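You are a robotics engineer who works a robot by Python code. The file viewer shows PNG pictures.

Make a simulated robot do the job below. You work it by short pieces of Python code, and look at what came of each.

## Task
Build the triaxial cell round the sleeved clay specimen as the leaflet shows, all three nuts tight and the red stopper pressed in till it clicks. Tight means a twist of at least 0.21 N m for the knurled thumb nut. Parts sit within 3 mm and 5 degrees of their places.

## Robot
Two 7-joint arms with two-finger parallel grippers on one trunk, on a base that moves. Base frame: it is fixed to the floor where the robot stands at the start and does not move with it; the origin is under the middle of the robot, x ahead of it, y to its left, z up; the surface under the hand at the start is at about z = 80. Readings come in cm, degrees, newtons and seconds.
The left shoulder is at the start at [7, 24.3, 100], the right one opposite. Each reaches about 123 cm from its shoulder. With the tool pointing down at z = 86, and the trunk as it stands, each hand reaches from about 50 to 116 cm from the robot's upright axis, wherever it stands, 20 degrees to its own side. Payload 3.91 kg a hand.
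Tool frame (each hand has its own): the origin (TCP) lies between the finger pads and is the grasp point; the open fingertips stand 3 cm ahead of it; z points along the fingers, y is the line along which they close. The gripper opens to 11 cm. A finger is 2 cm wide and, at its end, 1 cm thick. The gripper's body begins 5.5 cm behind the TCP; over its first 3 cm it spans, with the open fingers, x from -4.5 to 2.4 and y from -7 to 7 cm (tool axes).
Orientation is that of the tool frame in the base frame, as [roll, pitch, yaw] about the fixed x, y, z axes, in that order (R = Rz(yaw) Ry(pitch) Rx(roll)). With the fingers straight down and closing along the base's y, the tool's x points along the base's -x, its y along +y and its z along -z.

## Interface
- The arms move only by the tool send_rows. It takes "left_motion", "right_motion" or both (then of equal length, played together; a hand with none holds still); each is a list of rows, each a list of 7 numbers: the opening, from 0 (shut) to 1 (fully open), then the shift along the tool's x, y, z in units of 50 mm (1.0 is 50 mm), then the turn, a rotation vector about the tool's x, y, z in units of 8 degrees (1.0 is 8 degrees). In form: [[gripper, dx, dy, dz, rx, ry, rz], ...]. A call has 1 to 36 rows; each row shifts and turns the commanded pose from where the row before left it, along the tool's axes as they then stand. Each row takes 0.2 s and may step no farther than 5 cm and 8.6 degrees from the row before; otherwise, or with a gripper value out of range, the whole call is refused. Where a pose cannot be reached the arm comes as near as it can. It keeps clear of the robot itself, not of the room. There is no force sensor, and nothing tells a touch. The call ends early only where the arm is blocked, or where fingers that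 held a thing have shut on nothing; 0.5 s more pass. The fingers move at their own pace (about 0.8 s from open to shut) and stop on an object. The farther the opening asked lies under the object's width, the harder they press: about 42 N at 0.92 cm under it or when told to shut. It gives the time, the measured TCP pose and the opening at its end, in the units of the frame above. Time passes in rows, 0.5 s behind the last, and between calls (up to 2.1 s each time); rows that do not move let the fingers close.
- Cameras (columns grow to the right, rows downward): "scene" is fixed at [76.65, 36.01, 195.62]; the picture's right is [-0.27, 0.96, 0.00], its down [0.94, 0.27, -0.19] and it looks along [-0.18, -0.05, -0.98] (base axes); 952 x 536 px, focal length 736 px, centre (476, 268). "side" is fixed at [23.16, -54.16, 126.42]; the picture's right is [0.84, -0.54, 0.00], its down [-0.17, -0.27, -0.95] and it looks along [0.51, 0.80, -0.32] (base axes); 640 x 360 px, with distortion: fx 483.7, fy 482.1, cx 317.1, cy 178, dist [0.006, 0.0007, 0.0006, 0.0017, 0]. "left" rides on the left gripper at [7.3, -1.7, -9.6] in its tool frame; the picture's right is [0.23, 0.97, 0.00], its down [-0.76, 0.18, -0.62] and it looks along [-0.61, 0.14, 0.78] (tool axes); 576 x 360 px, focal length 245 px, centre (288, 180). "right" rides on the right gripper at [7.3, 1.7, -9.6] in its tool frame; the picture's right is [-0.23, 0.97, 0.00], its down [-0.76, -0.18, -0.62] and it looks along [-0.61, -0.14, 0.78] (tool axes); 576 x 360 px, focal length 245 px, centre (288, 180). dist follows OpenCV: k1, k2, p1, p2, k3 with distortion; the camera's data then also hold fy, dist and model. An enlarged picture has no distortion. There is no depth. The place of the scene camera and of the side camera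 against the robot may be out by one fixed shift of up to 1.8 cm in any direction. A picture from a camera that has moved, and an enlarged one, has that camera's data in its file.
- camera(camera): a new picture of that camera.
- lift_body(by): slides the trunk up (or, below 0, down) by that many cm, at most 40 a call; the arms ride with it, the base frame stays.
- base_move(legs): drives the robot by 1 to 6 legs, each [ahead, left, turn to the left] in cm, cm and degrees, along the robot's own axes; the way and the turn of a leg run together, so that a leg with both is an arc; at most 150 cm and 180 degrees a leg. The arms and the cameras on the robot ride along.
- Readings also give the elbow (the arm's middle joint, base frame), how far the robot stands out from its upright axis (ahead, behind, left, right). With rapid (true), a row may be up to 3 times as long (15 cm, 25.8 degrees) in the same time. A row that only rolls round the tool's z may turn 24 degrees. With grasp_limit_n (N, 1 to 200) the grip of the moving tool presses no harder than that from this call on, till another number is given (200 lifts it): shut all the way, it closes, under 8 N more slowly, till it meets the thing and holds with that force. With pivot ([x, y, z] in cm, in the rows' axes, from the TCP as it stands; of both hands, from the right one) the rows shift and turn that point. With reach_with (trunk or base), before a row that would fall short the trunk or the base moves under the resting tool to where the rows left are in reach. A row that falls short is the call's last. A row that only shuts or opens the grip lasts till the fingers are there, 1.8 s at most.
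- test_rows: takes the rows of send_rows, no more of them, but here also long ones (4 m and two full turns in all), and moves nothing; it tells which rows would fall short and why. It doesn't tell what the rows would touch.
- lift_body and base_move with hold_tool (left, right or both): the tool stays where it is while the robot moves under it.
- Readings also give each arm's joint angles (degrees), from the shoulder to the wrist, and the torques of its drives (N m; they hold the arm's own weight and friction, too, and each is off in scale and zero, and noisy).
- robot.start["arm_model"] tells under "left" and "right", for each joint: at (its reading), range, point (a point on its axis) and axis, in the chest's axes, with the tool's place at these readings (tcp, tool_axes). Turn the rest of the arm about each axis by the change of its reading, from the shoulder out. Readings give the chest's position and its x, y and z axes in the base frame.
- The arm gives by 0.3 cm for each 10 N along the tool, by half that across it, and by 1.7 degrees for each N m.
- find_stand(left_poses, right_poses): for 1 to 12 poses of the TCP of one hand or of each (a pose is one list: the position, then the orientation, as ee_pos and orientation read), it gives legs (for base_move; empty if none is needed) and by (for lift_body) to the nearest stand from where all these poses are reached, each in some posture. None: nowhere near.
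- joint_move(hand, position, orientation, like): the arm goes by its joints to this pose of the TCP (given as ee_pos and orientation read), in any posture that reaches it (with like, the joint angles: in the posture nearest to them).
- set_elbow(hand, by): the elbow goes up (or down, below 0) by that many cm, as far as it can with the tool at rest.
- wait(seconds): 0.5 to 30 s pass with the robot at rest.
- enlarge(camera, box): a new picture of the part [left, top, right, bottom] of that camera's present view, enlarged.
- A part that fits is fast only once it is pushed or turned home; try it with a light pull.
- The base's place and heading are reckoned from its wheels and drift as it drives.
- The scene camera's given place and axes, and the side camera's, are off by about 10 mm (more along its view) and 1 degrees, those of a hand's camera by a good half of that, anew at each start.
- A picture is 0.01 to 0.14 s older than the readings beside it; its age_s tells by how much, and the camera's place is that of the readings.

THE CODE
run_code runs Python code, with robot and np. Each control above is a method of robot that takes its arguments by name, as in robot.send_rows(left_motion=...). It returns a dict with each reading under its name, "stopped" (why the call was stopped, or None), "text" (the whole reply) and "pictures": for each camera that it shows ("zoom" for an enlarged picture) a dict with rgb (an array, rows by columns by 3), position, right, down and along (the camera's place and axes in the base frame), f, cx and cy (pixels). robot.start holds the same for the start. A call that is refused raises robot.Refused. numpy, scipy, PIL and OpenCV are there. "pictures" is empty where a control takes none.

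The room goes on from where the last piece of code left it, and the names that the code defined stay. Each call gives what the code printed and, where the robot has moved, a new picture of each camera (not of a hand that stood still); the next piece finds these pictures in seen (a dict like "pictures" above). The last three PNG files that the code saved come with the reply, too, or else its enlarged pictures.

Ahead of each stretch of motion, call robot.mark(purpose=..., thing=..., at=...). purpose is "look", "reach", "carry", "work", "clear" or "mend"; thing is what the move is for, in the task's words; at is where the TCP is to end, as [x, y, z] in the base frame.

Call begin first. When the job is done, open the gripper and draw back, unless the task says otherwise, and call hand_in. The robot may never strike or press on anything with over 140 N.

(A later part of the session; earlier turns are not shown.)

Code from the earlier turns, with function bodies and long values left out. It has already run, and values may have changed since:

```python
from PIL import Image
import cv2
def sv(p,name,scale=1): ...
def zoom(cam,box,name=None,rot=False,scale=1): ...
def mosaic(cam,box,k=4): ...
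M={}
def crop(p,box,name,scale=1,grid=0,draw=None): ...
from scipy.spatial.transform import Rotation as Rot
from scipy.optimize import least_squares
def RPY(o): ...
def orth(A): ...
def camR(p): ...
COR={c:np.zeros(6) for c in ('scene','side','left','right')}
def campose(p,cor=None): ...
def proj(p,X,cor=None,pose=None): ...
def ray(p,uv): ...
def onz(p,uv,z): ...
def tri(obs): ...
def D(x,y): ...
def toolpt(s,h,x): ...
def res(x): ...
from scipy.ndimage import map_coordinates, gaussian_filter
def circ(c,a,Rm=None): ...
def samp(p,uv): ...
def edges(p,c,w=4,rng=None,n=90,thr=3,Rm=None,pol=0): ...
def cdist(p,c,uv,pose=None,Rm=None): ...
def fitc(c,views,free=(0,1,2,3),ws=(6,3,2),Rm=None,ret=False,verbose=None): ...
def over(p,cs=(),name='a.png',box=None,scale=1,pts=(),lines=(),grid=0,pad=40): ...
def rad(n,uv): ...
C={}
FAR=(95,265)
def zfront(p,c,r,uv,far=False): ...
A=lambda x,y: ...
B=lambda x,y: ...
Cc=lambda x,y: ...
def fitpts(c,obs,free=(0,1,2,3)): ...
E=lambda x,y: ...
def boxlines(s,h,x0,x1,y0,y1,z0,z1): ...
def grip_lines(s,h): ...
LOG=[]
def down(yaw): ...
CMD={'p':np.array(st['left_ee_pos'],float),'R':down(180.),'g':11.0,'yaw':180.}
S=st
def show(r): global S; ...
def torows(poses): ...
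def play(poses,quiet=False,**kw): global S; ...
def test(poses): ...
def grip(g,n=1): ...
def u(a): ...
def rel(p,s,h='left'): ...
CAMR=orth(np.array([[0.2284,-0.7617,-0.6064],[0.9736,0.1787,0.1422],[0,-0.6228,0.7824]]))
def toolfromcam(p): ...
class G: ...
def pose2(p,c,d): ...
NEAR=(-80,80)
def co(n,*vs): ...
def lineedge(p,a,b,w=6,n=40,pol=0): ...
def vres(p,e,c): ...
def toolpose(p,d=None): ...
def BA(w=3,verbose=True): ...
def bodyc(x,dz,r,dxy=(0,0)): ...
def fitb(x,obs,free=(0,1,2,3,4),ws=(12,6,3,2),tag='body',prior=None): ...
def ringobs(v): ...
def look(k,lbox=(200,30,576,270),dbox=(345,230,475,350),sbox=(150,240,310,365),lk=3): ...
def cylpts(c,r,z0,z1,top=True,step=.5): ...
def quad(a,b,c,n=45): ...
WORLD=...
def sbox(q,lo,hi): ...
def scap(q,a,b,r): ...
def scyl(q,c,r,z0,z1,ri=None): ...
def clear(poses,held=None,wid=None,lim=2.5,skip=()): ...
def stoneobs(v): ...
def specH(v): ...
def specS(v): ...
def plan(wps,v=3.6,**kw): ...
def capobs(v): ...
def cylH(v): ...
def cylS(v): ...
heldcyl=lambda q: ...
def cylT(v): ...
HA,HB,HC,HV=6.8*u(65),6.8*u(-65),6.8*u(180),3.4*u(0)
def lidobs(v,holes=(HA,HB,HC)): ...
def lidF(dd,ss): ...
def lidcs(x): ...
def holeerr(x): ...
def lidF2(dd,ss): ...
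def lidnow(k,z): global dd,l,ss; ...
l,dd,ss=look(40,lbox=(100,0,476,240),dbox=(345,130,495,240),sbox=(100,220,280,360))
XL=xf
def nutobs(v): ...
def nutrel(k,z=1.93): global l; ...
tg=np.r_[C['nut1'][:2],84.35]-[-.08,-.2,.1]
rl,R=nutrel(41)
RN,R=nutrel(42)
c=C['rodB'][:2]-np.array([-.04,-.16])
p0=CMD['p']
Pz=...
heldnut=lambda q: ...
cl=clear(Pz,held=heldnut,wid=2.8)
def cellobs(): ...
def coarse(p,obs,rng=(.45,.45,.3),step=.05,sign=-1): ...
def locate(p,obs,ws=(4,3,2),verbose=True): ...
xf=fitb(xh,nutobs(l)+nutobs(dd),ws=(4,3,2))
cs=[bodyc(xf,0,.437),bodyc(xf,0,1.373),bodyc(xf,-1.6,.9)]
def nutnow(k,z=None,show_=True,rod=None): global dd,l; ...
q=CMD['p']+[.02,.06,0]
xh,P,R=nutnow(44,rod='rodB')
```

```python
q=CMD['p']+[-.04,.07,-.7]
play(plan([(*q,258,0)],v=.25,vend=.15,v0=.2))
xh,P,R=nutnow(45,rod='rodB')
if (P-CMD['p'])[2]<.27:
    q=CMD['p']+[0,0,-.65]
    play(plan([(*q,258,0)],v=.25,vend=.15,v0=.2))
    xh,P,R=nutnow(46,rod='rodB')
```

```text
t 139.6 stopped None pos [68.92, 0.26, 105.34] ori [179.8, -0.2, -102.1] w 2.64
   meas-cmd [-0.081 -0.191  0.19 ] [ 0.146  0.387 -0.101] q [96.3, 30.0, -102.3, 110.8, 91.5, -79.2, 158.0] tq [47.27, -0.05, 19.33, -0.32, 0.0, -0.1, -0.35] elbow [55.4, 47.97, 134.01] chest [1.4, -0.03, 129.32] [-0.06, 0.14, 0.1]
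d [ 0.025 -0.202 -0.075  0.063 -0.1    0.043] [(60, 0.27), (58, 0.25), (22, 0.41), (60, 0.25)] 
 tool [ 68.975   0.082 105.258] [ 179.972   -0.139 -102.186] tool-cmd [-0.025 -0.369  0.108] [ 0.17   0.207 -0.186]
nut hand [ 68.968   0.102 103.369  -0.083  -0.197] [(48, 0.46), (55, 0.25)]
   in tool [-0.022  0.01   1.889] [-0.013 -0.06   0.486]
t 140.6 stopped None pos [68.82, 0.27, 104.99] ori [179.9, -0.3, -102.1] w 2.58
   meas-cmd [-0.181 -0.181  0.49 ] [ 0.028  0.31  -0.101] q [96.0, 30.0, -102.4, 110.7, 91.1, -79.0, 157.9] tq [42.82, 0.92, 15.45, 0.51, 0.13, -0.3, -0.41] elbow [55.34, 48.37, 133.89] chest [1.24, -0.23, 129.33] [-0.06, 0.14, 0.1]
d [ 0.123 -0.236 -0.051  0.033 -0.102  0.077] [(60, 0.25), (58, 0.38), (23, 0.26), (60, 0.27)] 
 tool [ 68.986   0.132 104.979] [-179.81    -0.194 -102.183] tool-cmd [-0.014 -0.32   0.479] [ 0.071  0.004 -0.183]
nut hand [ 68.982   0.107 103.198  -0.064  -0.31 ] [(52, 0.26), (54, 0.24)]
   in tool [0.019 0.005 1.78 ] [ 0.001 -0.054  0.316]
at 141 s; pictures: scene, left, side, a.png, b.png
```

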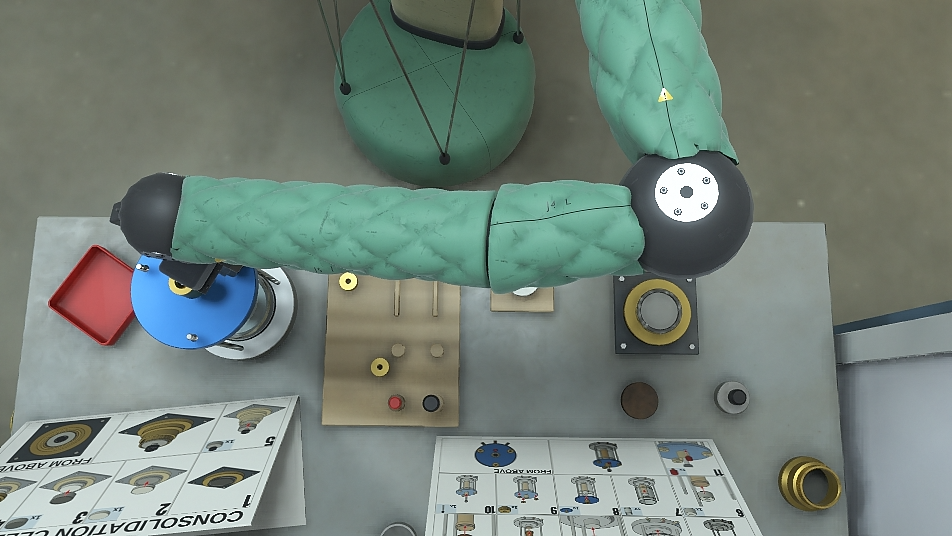

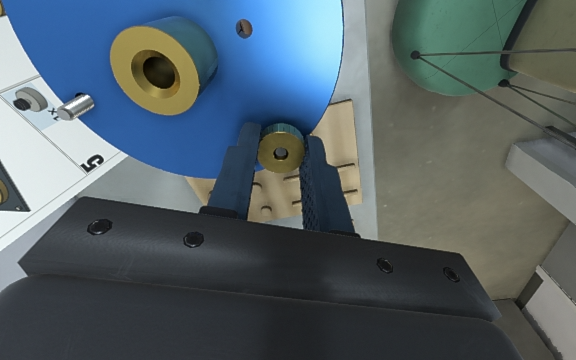

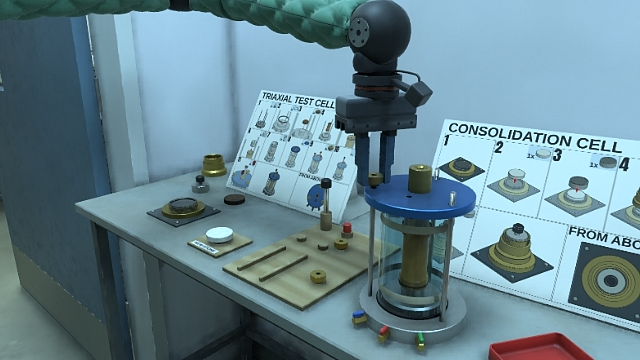

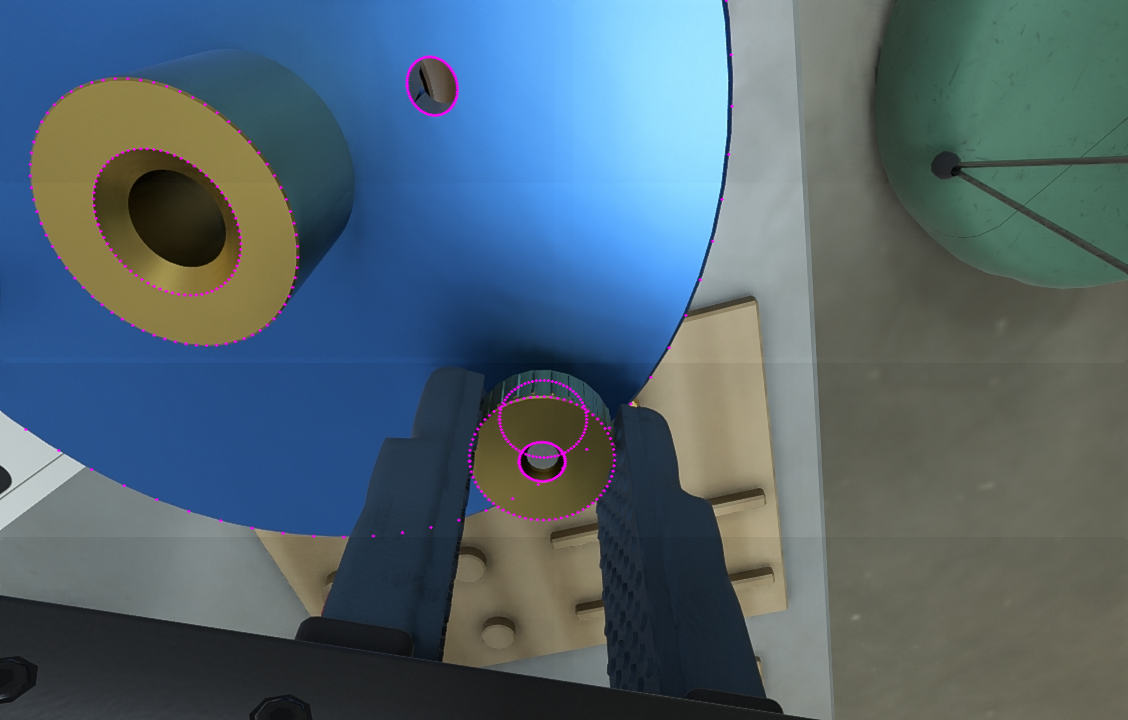

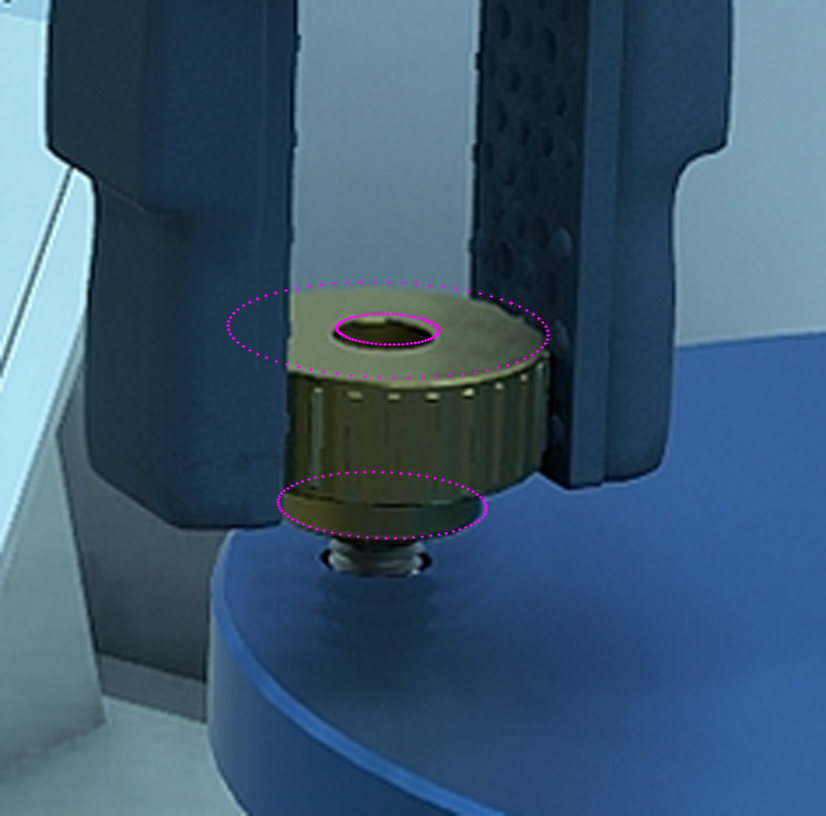

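```python
_torows=torows
def torows(poses): return [[0.0 if abs(v)<1e-9 else v for v in r] for r in _torows(poses)]
def roll(to,rate=22.,g=None,ease=True):
    y0=CMD['yaw']; T=CMD['R']@down(y0).T; tot=abs(to-y0)
    n=int(np.ceil(tot/rate+(1 if ease else 0))); wts=np.ones(n)
    if ease and n>2: wts[0]=wts[-1]=.5
    ys=y0+(to-y0)*np.cumsum(wts)/wts.sum()
    return [(CMD['p'],T@down(y),CMD['g'] if g is None else g,float(y)) for y in ys]
def nutside(x,dd):
    c=fitb(np.r_[x[:3],0,0],[(dd,0,.437,(-100,100),1),(dd,0.01,1.373,None,0)],free=(2,),ws=(5,3,2),tag='nut side'); return c[2]
print(nutside(xh,dd))
robot.mark(purpose="work",thing="first knurled thumb nut",at=[float(C['rodB'][0]),float(C['rodB'][1]),104.55])
Pz=roll(-60); test(Pz); play(Pz)
xh,P,R=nutnow(47,z=1.85,rod='rodB'); print(nutside(xh,dd))
```

```text
nut side [ 68.982   0.107 103.138   0.      0.   ] [(60, 0.44), (43, 0.7)]
103.1381103636082
16 rows: every row is in reach
t 144.2 stopped None pos [68.77, 0.22, 104.84] ori [179.9, 0.0, -59.9] w 2.54
   meas-cmd [-0.231 -0.231  0.34 ] [0.25  0.237 0.1  ] q [94.2, 30.1, -100.9, 110.5, 89.9, -80.3, -159.8] tq [44.48, 0.52, 17.21, -1.76, -0.79, 0.18, -0.26] elbow [55.66, 48.29, 132.61] chest [1.21, -0.01, 129.77] [-0.06, 0.14, 0.1]
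d [ 0.307 -0.121 -0.022  0.164 -0.067  0.023] [(47, 0.48), (37, 0.23), (26, 0.36), (43, 0.22)] 
 tool [ 69.014   0.128 104.855] [179.971   0.051 -59.861] tool-cmd [ 0.014 -0.323  0.355] [0.33  0.201 0.139]
nut hand [ 69.008   0.114 103.1    -0.298   0.101] [(60, 0.28), (52, 0.24)]
   in tool [0.01  0.012 1.755] [ 0.027 -0.047  0.218]
nut side [ 69.008   0.114 103.035   0.      0.   ] [(6, 1.46), (23, 1.25)]
103.03520929479104
at 144 s; pictures: scene, left, side, a.png, b.png
```

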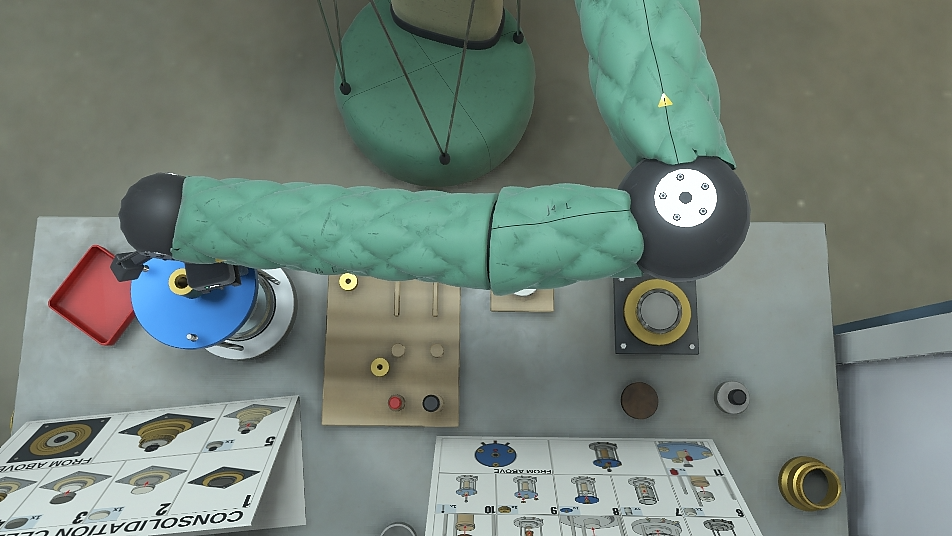

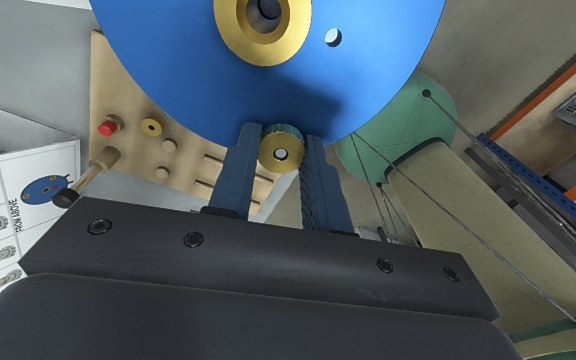

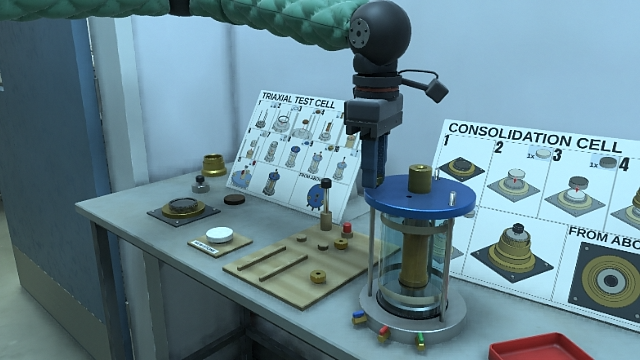

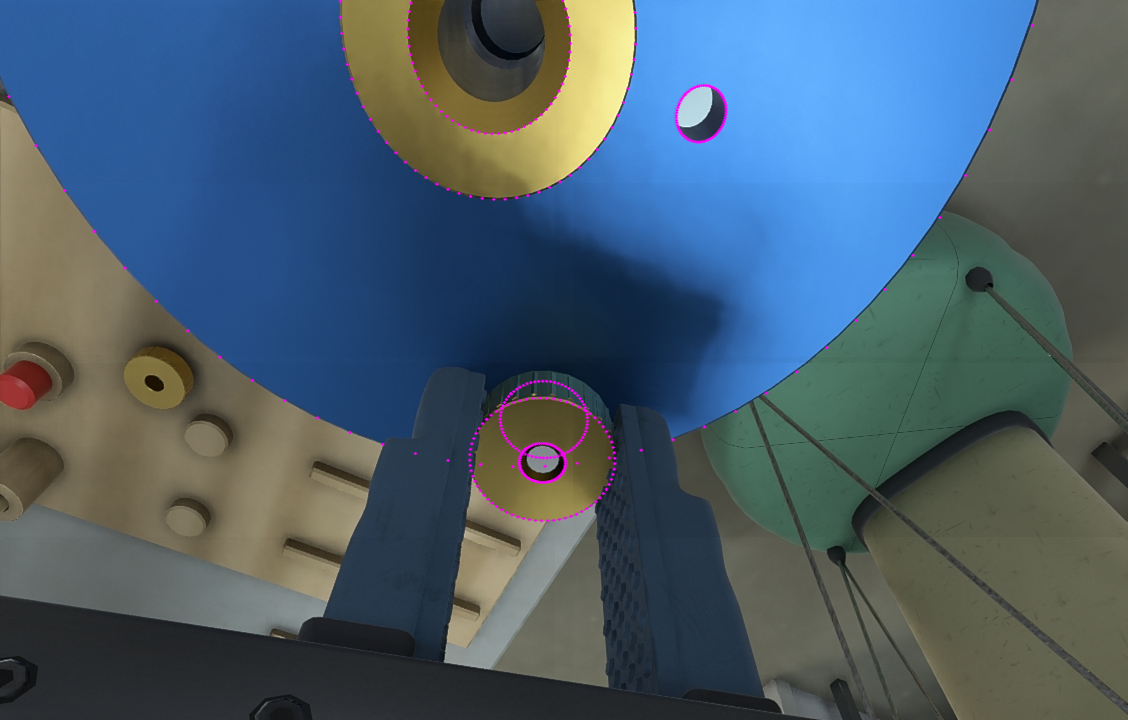

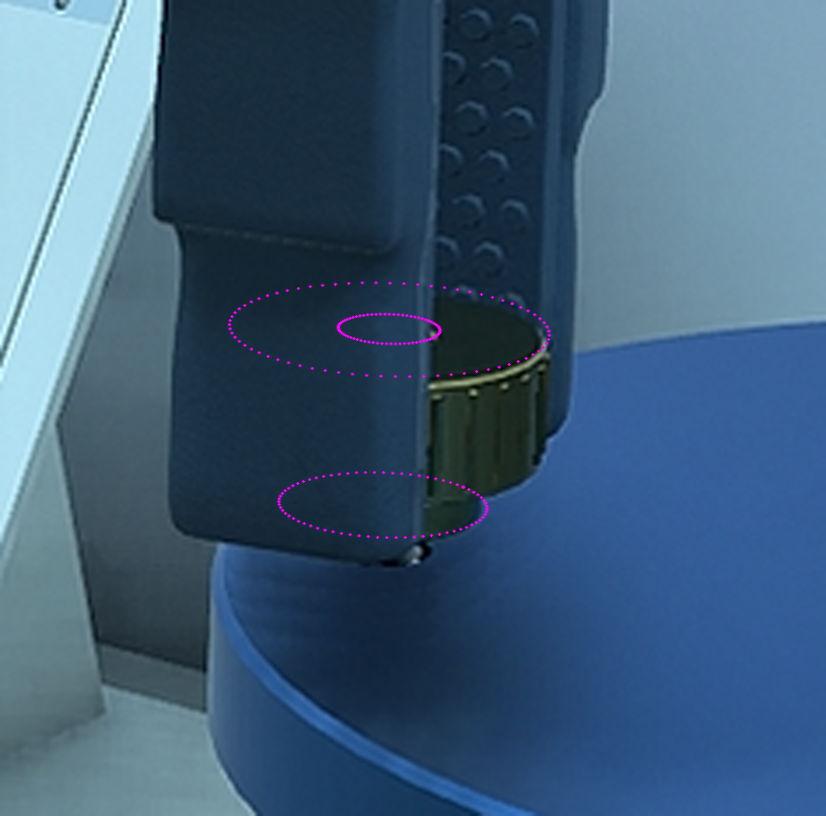

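```python
play(grip(4.0)+roll(259,rate=23,g=4.0))
xh,P,R=nutnow(48,z=1.6,rod='rodB'); print(nutside(xh,dd))
```

```text
t 148.1 stopped None pos [69.02, 0.26, 104.51] ori [-179.9, 0.1, -100.7] w 4.01
   meas-cmd [ 0.019 -0.191  0.01 ] [0.379 0.034 0.3  ] q [95.7, 29.8, -102.5, 110.7, 90.7, -79.1, 159.6] tq [47.05, 0.73, 18.69, 0.39, 0.05, -0.31, -0.31] elbow [55.54, 47.76, 133.73] chest [1.44, -0.14, 129.4] [-0.06, 0.14, 0.1]
d [ 0.066 -0.323 -0.055  0.156 -0.116  0.046] [(60, 0.27), (59, 0.27), (21, 0.51), (60, 0.25)] 
 tool [ 68.941   0.011 104.626] [-179.969    0.086 -100.715] tool-cmd [-0.06  -0.44   0.126] [0.378 0.104 0.285]
nut hand [ 68.973   0.086 103.13   -0.571   0.026] [(60, 0.24), (60, 0.22)]
   in tool [-0.077 -0.017  1.495] [-0.007 -0.075  0.248]
nut side [ 68.973   0.086 103.031   0.      0.   ] [(39, 1.2), (55, 0.43)]
103.03147967186324
at 148 s; pictures: scene, left, side, a.png, b.png
```

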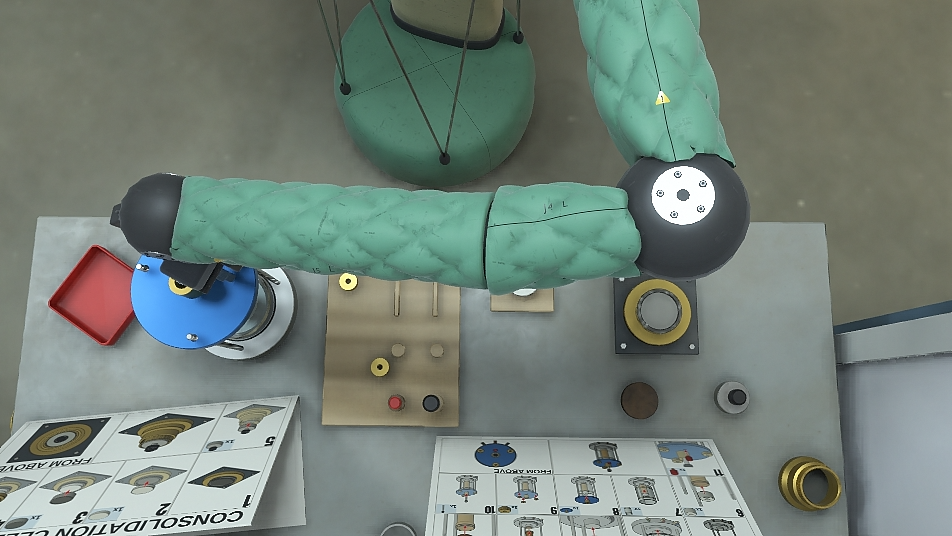

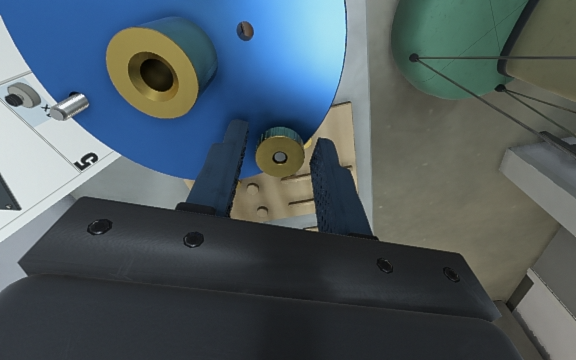

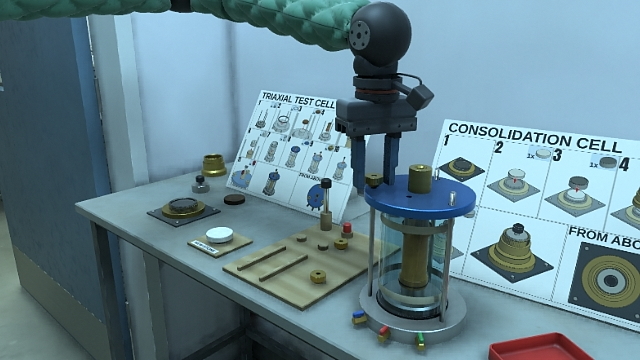

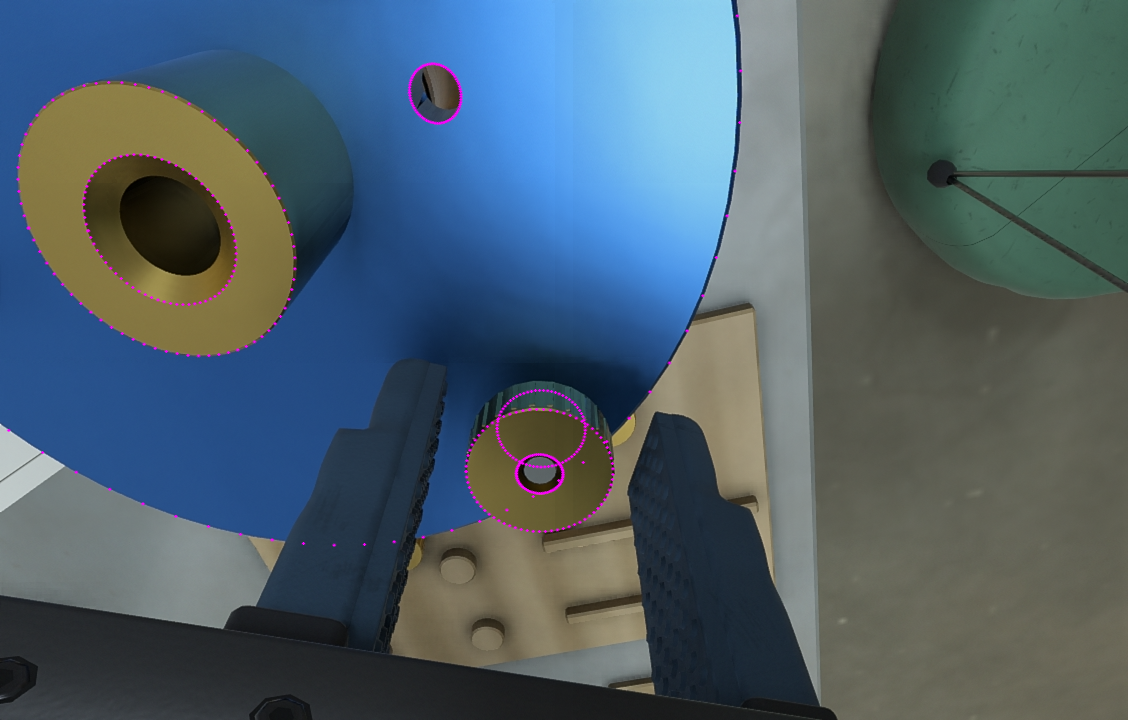

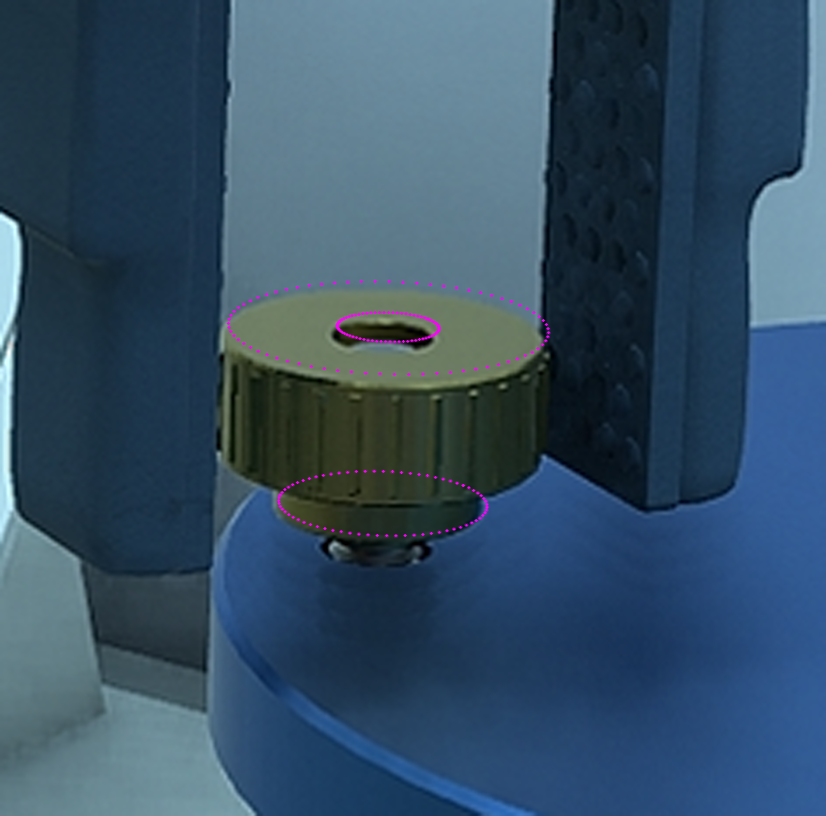

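```python
def nutz(rod,z0,k=None,name=None):
    uv=proj(robot.start['pictures']['side']|{'cam':'side'},C[rod][:3])
    p=mosaic('side',(int(uv[0]-50),int(uv[1]-28),int(uv[0]+50),int(uv[1]+28)),6)
    x=np.r_[C[rod][:2],z0,0,0]
    ob=[(p,0.01,1.376,None,0),(p,-1.1,1.4,NEAR,0),(p,-1.6,.9,(-50,50),0),(p,0,.437,(-100,100),0)]
    x[:3]+=coarse(p,[(bodyc(x,o[1],o[2])[0],o[3]) for o in ob],rng=(0,0,.3),step=.015,sign=1)
    x=fitb(x,ob,free=(2,),ws=(3,2),tag=None)
    if name: over(p,[bodyc(x,0,1.376),bodyc(x,-1.6,.9)],name,scale=4,pad=50)
    if k: M[k]=p
    return x[2]
q=CMD['p']+[.04,.13,0]; CMD_=None
play([(q,CMD['R'],4.0,CMD['yaw']),(q,CMD['R'],0,CMD['yaw'])],quiet=True)
z=103.03
for i in range(2):
    play((grip(0) if i else [])+roll(-62,g=0))
    play(grip(4.0)+roll(260,rate=23,g=4.0),quiet=True)
    z1=nutz('rodB',z-.11,name='abc'[i]+'.png'); print('nut top',z1); 
    if z1>z-.06: break
    z=z1
l,_,_=look(49,lbox=(100,0,476,240),dbox=None,sbox=None); P,R=locate(l,cellobs()); print(P-C['rodB'][:3])
```

```text
t 153.6 stopped None pos [68.87, 0.38, 104.5] ori [179.9, -0.4, -62.3] w 2.54
   meas-cmd [-0.171 -0.201  0.   ] [-0.1    0.051 -0.301] q [94.4, 30.3, -101.1, 110.9, 89.8, -79.9, -162.0] tq [48.39, 2.46, 21.0, 0.0, -0.52, -0.2, -0.36] elbow [55.34, 48.22, 132.64] chest [1.45, -0.07, 129.66] [-0.06, 0.14, 0.1]
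nut top 102.9327174523364
t 162.3 stopped None pos [68.77, 0.31, 104.51] ori [179.7, -0.1, -62.0] w 2.54
   meas-cmd [-0.271 -0.271  0.01 ] [ 0.071  0.368 -0.001] q [93.4, 30.2, -101.1, 110.7, 89.0, -79.9, -161.8] tq [50.07, 2.15, 21.46, -0.64, -0.67, -0.17, -0.32] elbow [55.77, 48.4, 132.88] chest [1.46, -0.13, 130.51] [-0.06, 0.14, 0.1]
nut top 102.81529814540058
d [ 0.103 -0.265 -0.074  0.081 -0.062  0.037] [(60, 0.26), (59, 0.26), (19, 0.48), (60, 0.26)] 
 tool [ 69.034   0.177 104.652] [-179.907   -0.009 -100.017] tool-cmd [-0.007 -0.404  0.152] [ 0.275  0.06  -0.017]
[0.053 0.016 1.77 ]
at 166 s; pictures: scene, side, a.png, b.png
```

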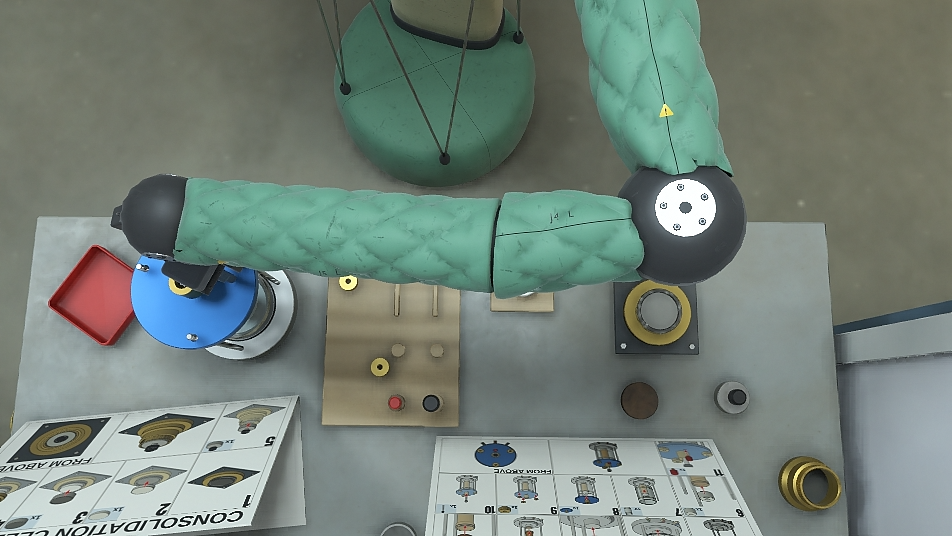

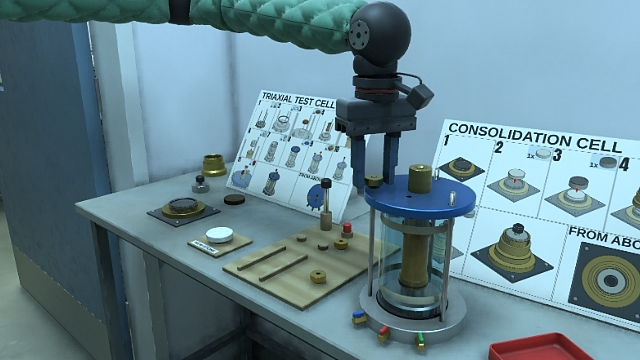

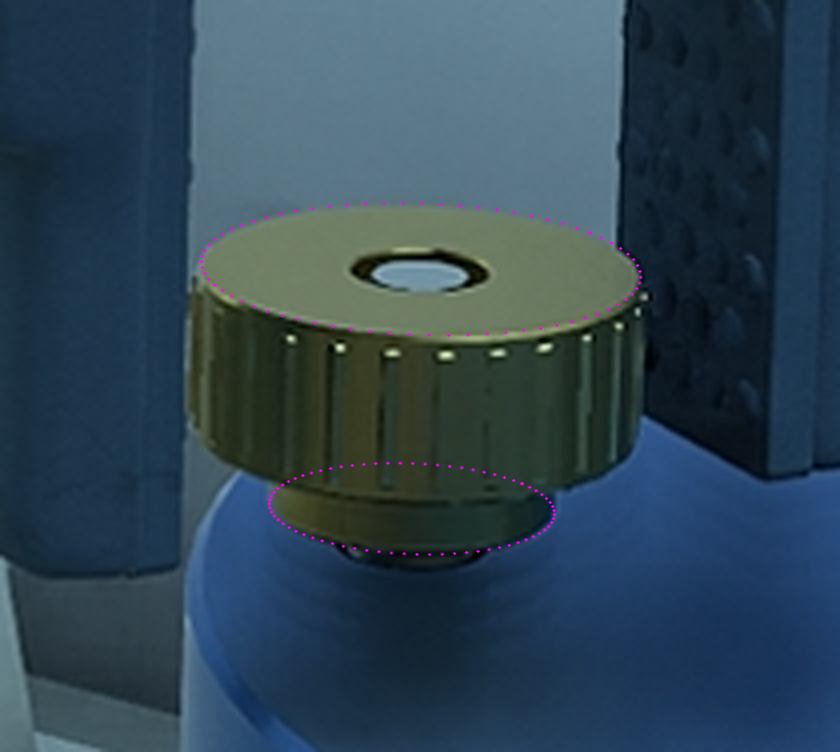

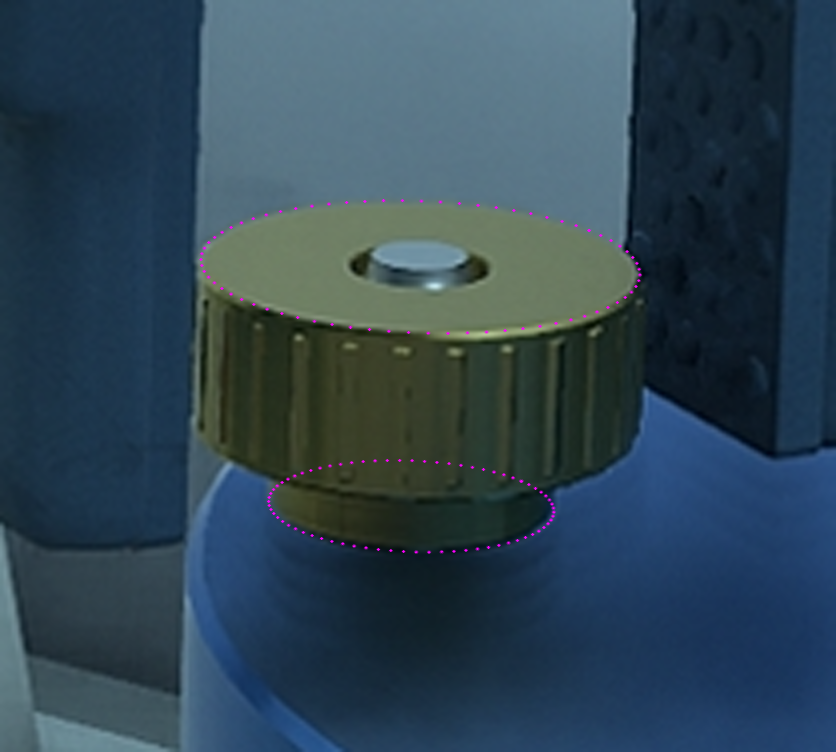

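```python
STR=[]
def knurl(z=1.95):
    p=robot.enlarge(camera='left',box=[233,115,329,175])['pictures']['zoom']; p=dict(p); p['cam']='left'; p['position']=np.array(p['position'])
    P,R=toolpose(p); x0=np.r_[P+R@[0,0,z],0,0]
    x0[:3]+=coarse(p,[(bodyc(x0,0,1.38)[0],),(bodyc(x0,0,.44)[0],)],rng=(.2,.2,0),step=.02,sign=1)
    x=fitb(x0,[(p,0,1.38,(100,260),0),(p,0,.44,None,0)],free=(0,1),ws=(4,3),tag=None)
    a=np.radians(CMD['yaw']+13+np.linspace(60,-60,480)); zz=np.linspace(.25,-1.35,70)
    X=np.stack([circ([x[0],x[1],x[2]+h,1.41],a) for h in zz]); im=samp(p,proj(p,X))
    g=im[18:55].mean((0,2)); g=g-gaussian_filter(g,30); e=np.abs(np.gradient(gaussian_filter(g,1.5)))
    h=(e*np.hanning(480)*np.exp(24j*np.radians(np.linspace(60,-60,480)))).sum()
    STR.append(np.clip(im*255/np.percentile(im,99),0,255).astype(np.uint8)); return round(float(np.degrees(np.angle(h))/24),1),round(float(abs(h)/(e*np.hanning(480)).sum()),2)
def tq(): 
    k=knurl(); print('yaw %.0f'%CMD['yaw'],'lag %.2f'%(((S['left_orientation'][2]-CMD['yaw'])+180)%360-180),'t7',S['left_joint torques'][6],'t56',S['left_joint torques'][4:6],'w',S['left_width'],'z',S['left_ee_pos'][2],'knurl',k)
def strips(): Image.fromarray(np.concatenate(STR[-12:])).resize((960,140*len(STR[-12:])),Image.BICUBIC).save('c.png')
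play(grip(0)+roll(-62,g=0),quiet=True); tq()
play(grip(4.0)+roll(260,rate=23,g=4.0),quiet=True)
print('nut top',nutz('rodB',102.7,name='a.png'))
play(grip(0),quiet=True); tq()
play(roll(130),quiet=True); tq()
print('nut top',nutz('rodB',102.66,name='b.png')); strips()
```

```text
yaw -62 lag -0.30 t7 -0.28 t56 [-0.01, -0.9] w 2.54 z 104.52 knurl (4.2, 0.31)
nut top 102.72813099923724
yaw 260 lag 0.00 t7 -0.42 t56 [0.17, -0.43] w 2.58 z 104.62 knurl (-3.1, 0.28)
yaw 130 lag -0.40 t7 -0.26 t56 [0.71, -2.42] w 2.54 z 104.69 knurl (4.1, 0.31)
nut top 102.68123222118669
at 179 s; pictures: scene, left, side, a.png, b.png, c.png
```

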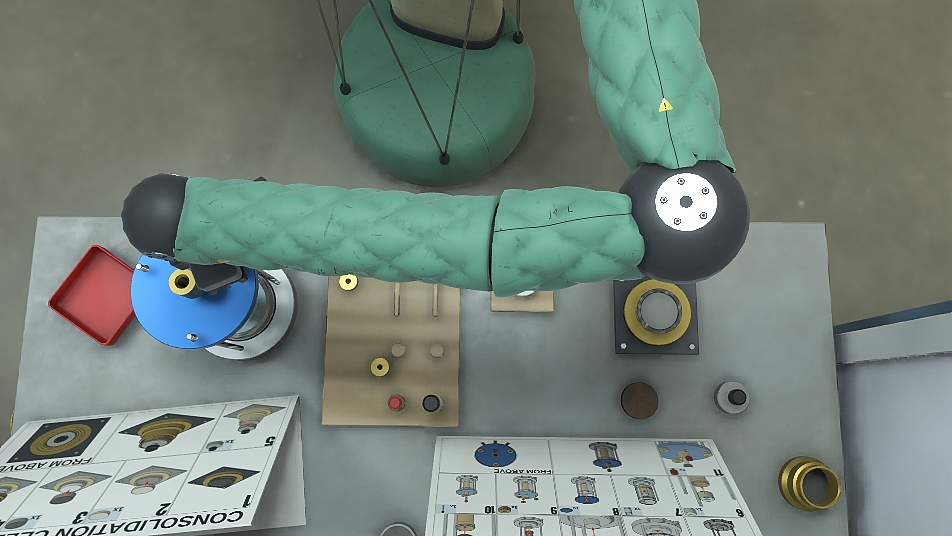

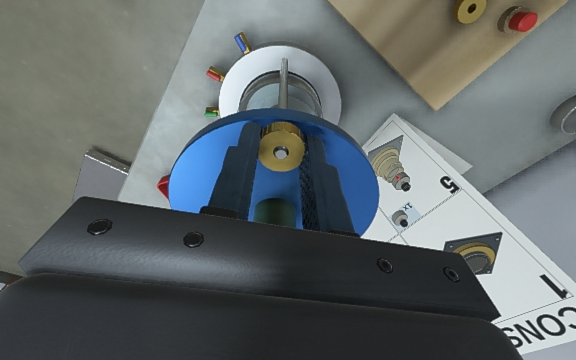

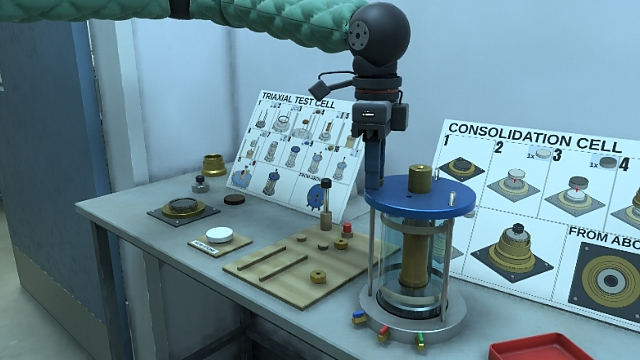

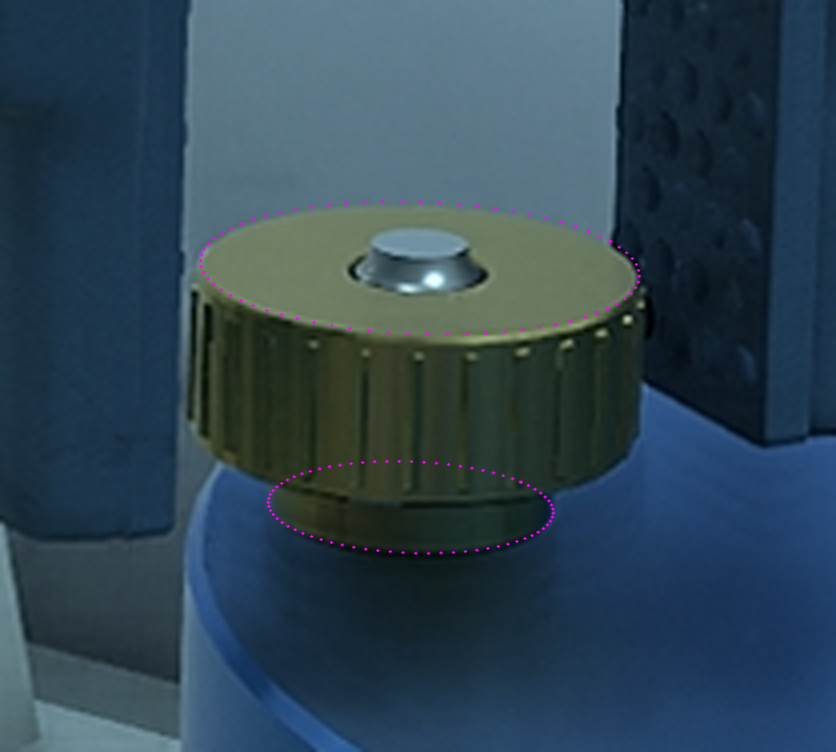

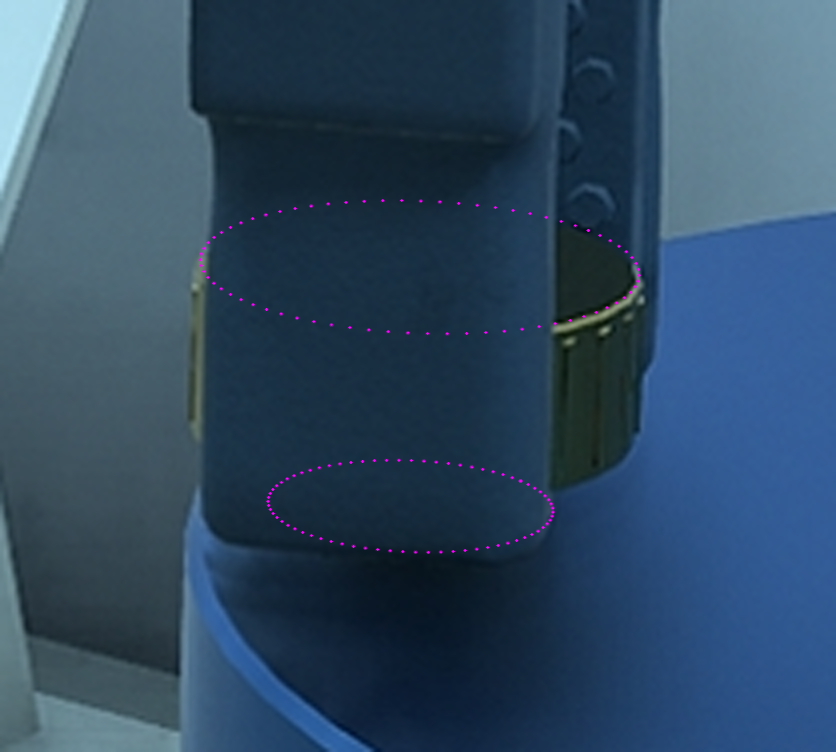

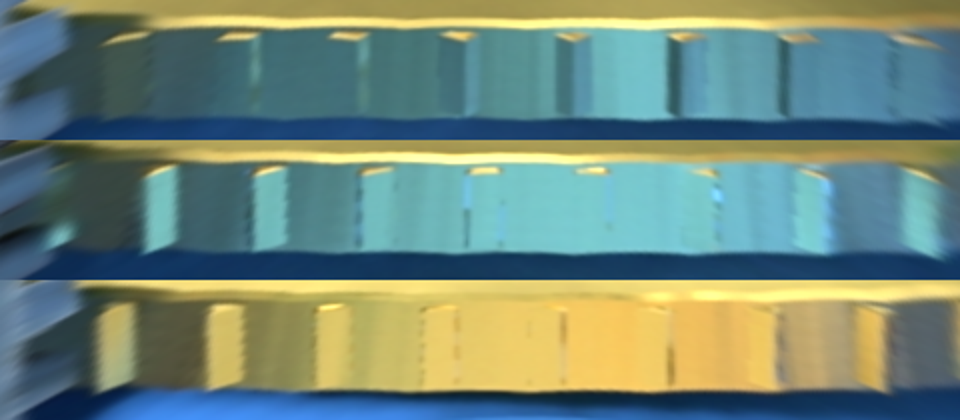

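```python
show(S)
l,dd,ss=look(50,lbox=(100,0,476,240),dbox=(345,150,495,350),sbox=(100,240,310,365))
P,R=locate(l,[(C['plate'],(-90,90),-1),(bodyc(XL,-.03,8.171)[0],None,0),(C['rodB'],),(C['nut3'],)]); print(P-C['rodB'][:3], R.T@(C['rodB'][:3]-P))
def cellcheck(dd,ss):
    x=fitb(XL,[(dd,0,.408,None,1,HV),(dd,3.6,1.691,None,0),(dd,3.6,.935,None,0),(ss,-.03,8.171,(-170,-95),0),(ss,3.6,.935,None,0),(dd,-.03,8.171,FAR,0)],free=range(6),ws=(6,3,2),tag='lid'); print(x-XL)
    print(fitc(C['plate'],[(ss,(-80,20),-1),(dd,NEAR,1)],free=(0,1),ws=(4,2))-C['plate'])
cellcheck(dd,ss)
over(l,[C['plate'],C['rodB'],bodyc(XL,-.03,8.171)],'a.png',box=[0,0,1128,720]); over(ss,lidcs(XL)+[C['plate'],C['rodC'],C['rodA']],'c.png',scale=1.3)
```

```text
t 178.7 stopped None pos [68.96, 0.14, 104.69] ori [-179.7, 0.7, 129.6] w 2.54
   meas-cmd [-0.081 -0.441  0.19 ] [-0.429 -0.069 -0.402] q [93.5, 30.6, -100.2, 111.0, 89.0, -80.0, 29.9] tq [46.64, 5.27, 17.33, 1.89, 0.71, -2.42, -0.26] elbow [55.34, 48.6, 132.09] chest [1.45, -0.17, 129.87] [-0.06, 0.14, 0.1]
d [ 0.054 -0.017 -0.078  0.003  0.014  0.094] [(60, 0.21), (18, 1.05), (60, 0.35), (44, 0.23)] 
 tool [ 68.988   0.142 104.571] [-179.764    0.752  129.653] tool-cmd [-0.052 -0.439  0.071] [-0.428 -0.152 -0.349]
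[ 0.008 -0.019  1.689] [0.042 0.013 1.688]
lid [ 73.97   -4.421 101.052   0.286   0.262 202.214] [(60, 0.17), (57, 0.5), (60, 0.25), (58, 0.29), (60, 0.22), (37, 1.16)]
[-0.024  0.026  0.004  0.268  0.267  0.572]
[-0.004  0.008  0.     0.   ]
at 179 s; pictures: a.png, c.png
```

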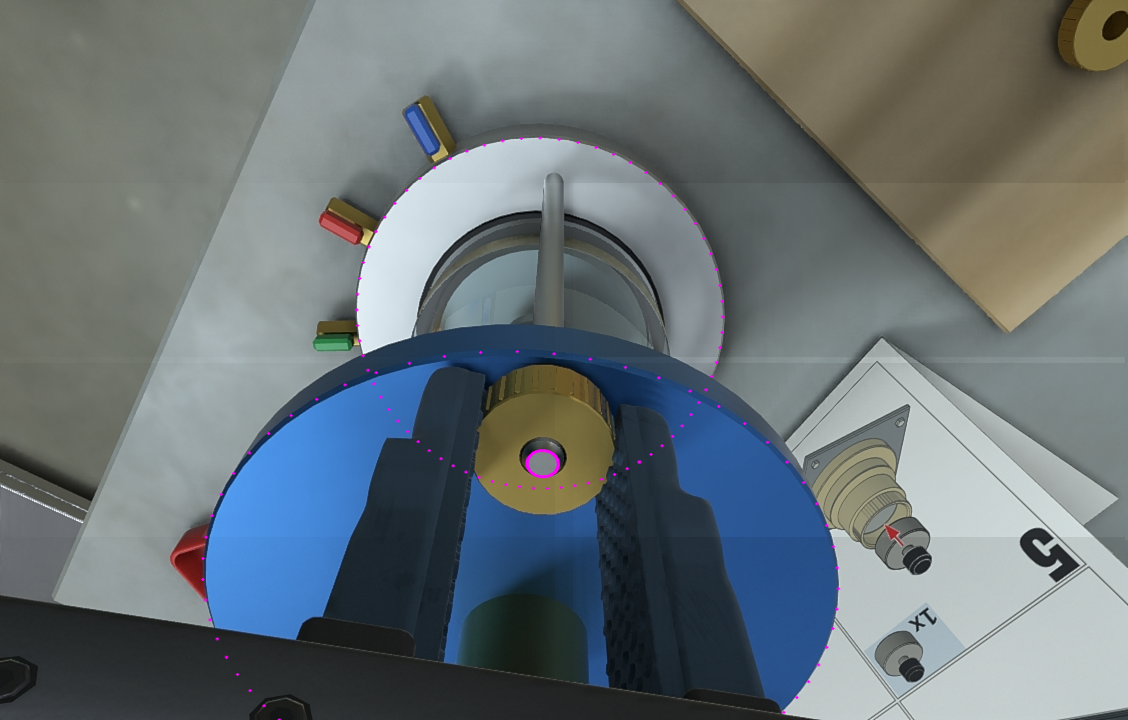

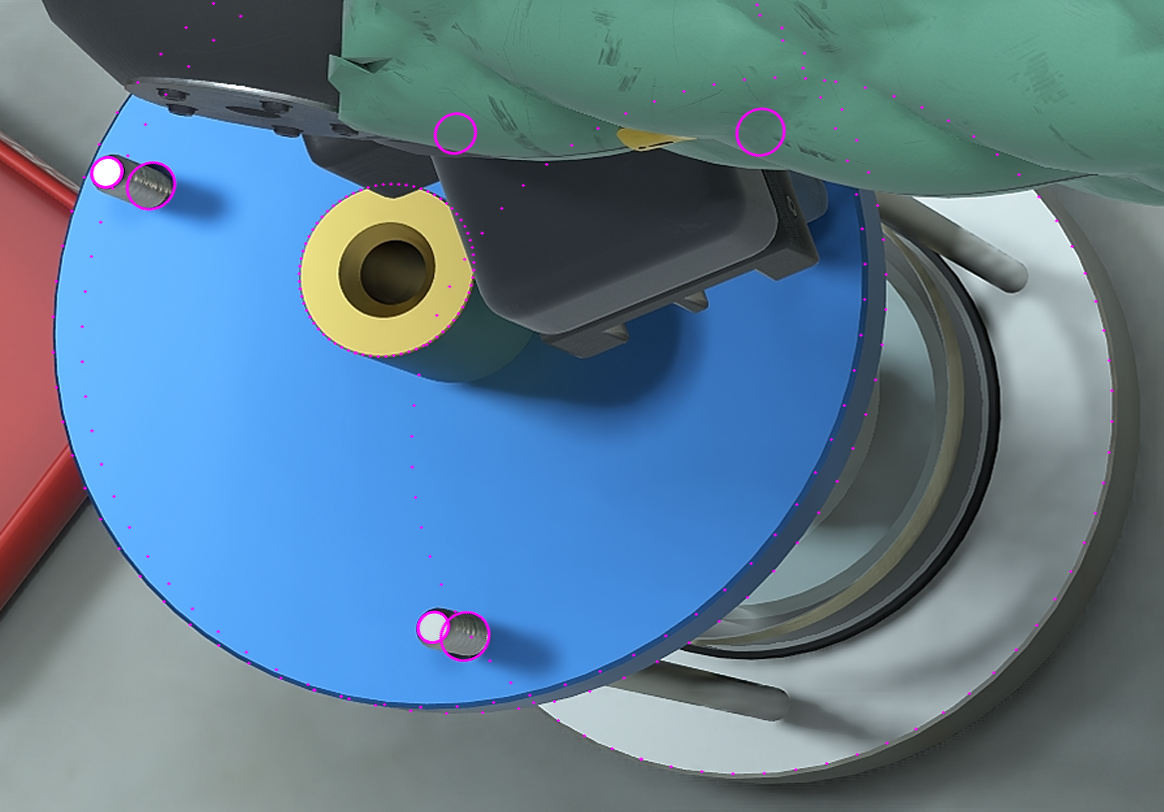

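```python
rows=[];rhs=[]
for k,p in M.items():
    if k[0]=='L' and 'd' in p and np.any(p['d']) and k not in('L11','L20'):
        P,R=toolpose(p); rows.append(np.c_[np.eye(2),R[:2,:2]]); rhs.append(P[:2]-toolpose(p,np.zeros(6))[0][:2])
        if 'S' in p: rows.append(rows[-1]); rhs.append(P[:2]-np.array(p['S']['left_ee_pos'][:2]))
Am=np.concatenate(rows); bm=np.concatenate(rhs); sol=least_squares(lambda x:Am@x-bm,np.zeros(4),loss='soft_l1',f_scale=.08).x
print(len(rows),sol,np.std(Am@sol-bm))
HB_=np.r_[sol[2:],0]; COR['left'][:3]+=CAMR.T@HB_; print(COR['left'])
for k,p in M.items():
    if k[0]=='L' and 'd' in p and np.any(p['d']): p['d']=p['d']-np.r_[toolpose(p)[1]@HB_,0,0,0]
for k in ('L8','L9','L15','L18','L24','L38','L43','L44','L45','L48','L49'):
    cm=[c for c,s in LOG if s['time_s']==M[k]['S']['time_s']]
    if cm: print(k,cm[0]['yaw'],toolpose(M[k])[0]-cm[0]['p'])
P,R=toolpose(M['L50']); ECC=R.T@(C['rodB'][:3]-P); print(ECC)
```

```text
78 [ 0.088 -0.069  0.113 -0.016] 0.06702393014629031
[ 0.308  0.124 -0.434 -0.119  0.499  0.067]
L8 79.85 [-0.006 -0.224  0.083]
L9 79.85 [-0.086 -0.186  0.105]
L15 79.85 [ 0.003 -0.194  0.146]
L18 70.0 [ 0.003 -0.167  0.058]
L24 70.0 [-0.094 -0.27   0.01 ]
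L38 34.05 [-0.081 -0.27   0.131]
L43 258.0 [-0.036 -0.264  0.034]
L44 258.0 [ 0.002 -0.19   0.167]
L45 258.0 [-0.017 -0.255  0.108]
L48 259.0 [-0.054 -0.326  0.126]
[ 0.154 -0.003  1.688]
at 179 s; pictures: none, as the robot has not moved
```

```python
OC=np.array([-.04,-.25,.11])
def turn(rod,by,ecc,rate=8.):
    y0=CMD['yaw']; T=CMD['R']@down(y0).T; n=int(np.ceil(abs(by)/rate-1e-6)); out=[]
    for y in y0+by*np.arange(1,n+1)/n:
        p=np.r_[C[rod][:2]-OC[:2]-(down(y)@[ecc,0,0])[:2],CMD['p'][2]]; out.append((p,T@down(y),0,float(y)))
    return out
for i in range(6):
    play(turn('rodB',-24,.155),quiet=True); tq()
    if S['left_joint torques'][6]<-.52: break
strips(); print('nut top',nutz('rodB',102.66,name='b.png'))
```

```text
yaw 106 lag -0.10 t7 -0.28 t56 [0.01, -0.01] w 2.54 z 104.68 knurl (4.4, 0.2)
yaw 82 lag 0.00 t7 -0.42 t56 [-0.08, 0.27] w 2.54 z 104.45 knurl (5.4, 0.2)
yaw 58 lag 0.40 t7 -0.39 t56 [-0.25, 0.31] w 2.54 z 104.52 knurl (5.8, 0.27)
yaw 34 lag 0.30 t7 -0.5 t56 [-0.03, 0.09] w 2.6 z 104.55 knurl (-2.5, 0.32)
yaw 10 lag 0.00 t7 -0.37 t56 [-0.15, 0.24] w 2.72 z 104.53 knurl (-5.6, 0.23)
yaw -14 lag 0.40 t7 -0.62 t56 [-0.25, 0.21] w 2.59 z 104.64 knurl (0.6, 0.26)
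nut top 102.65239777295552
at 185 s; pictures: scene, left, side, c.png, b.png
```

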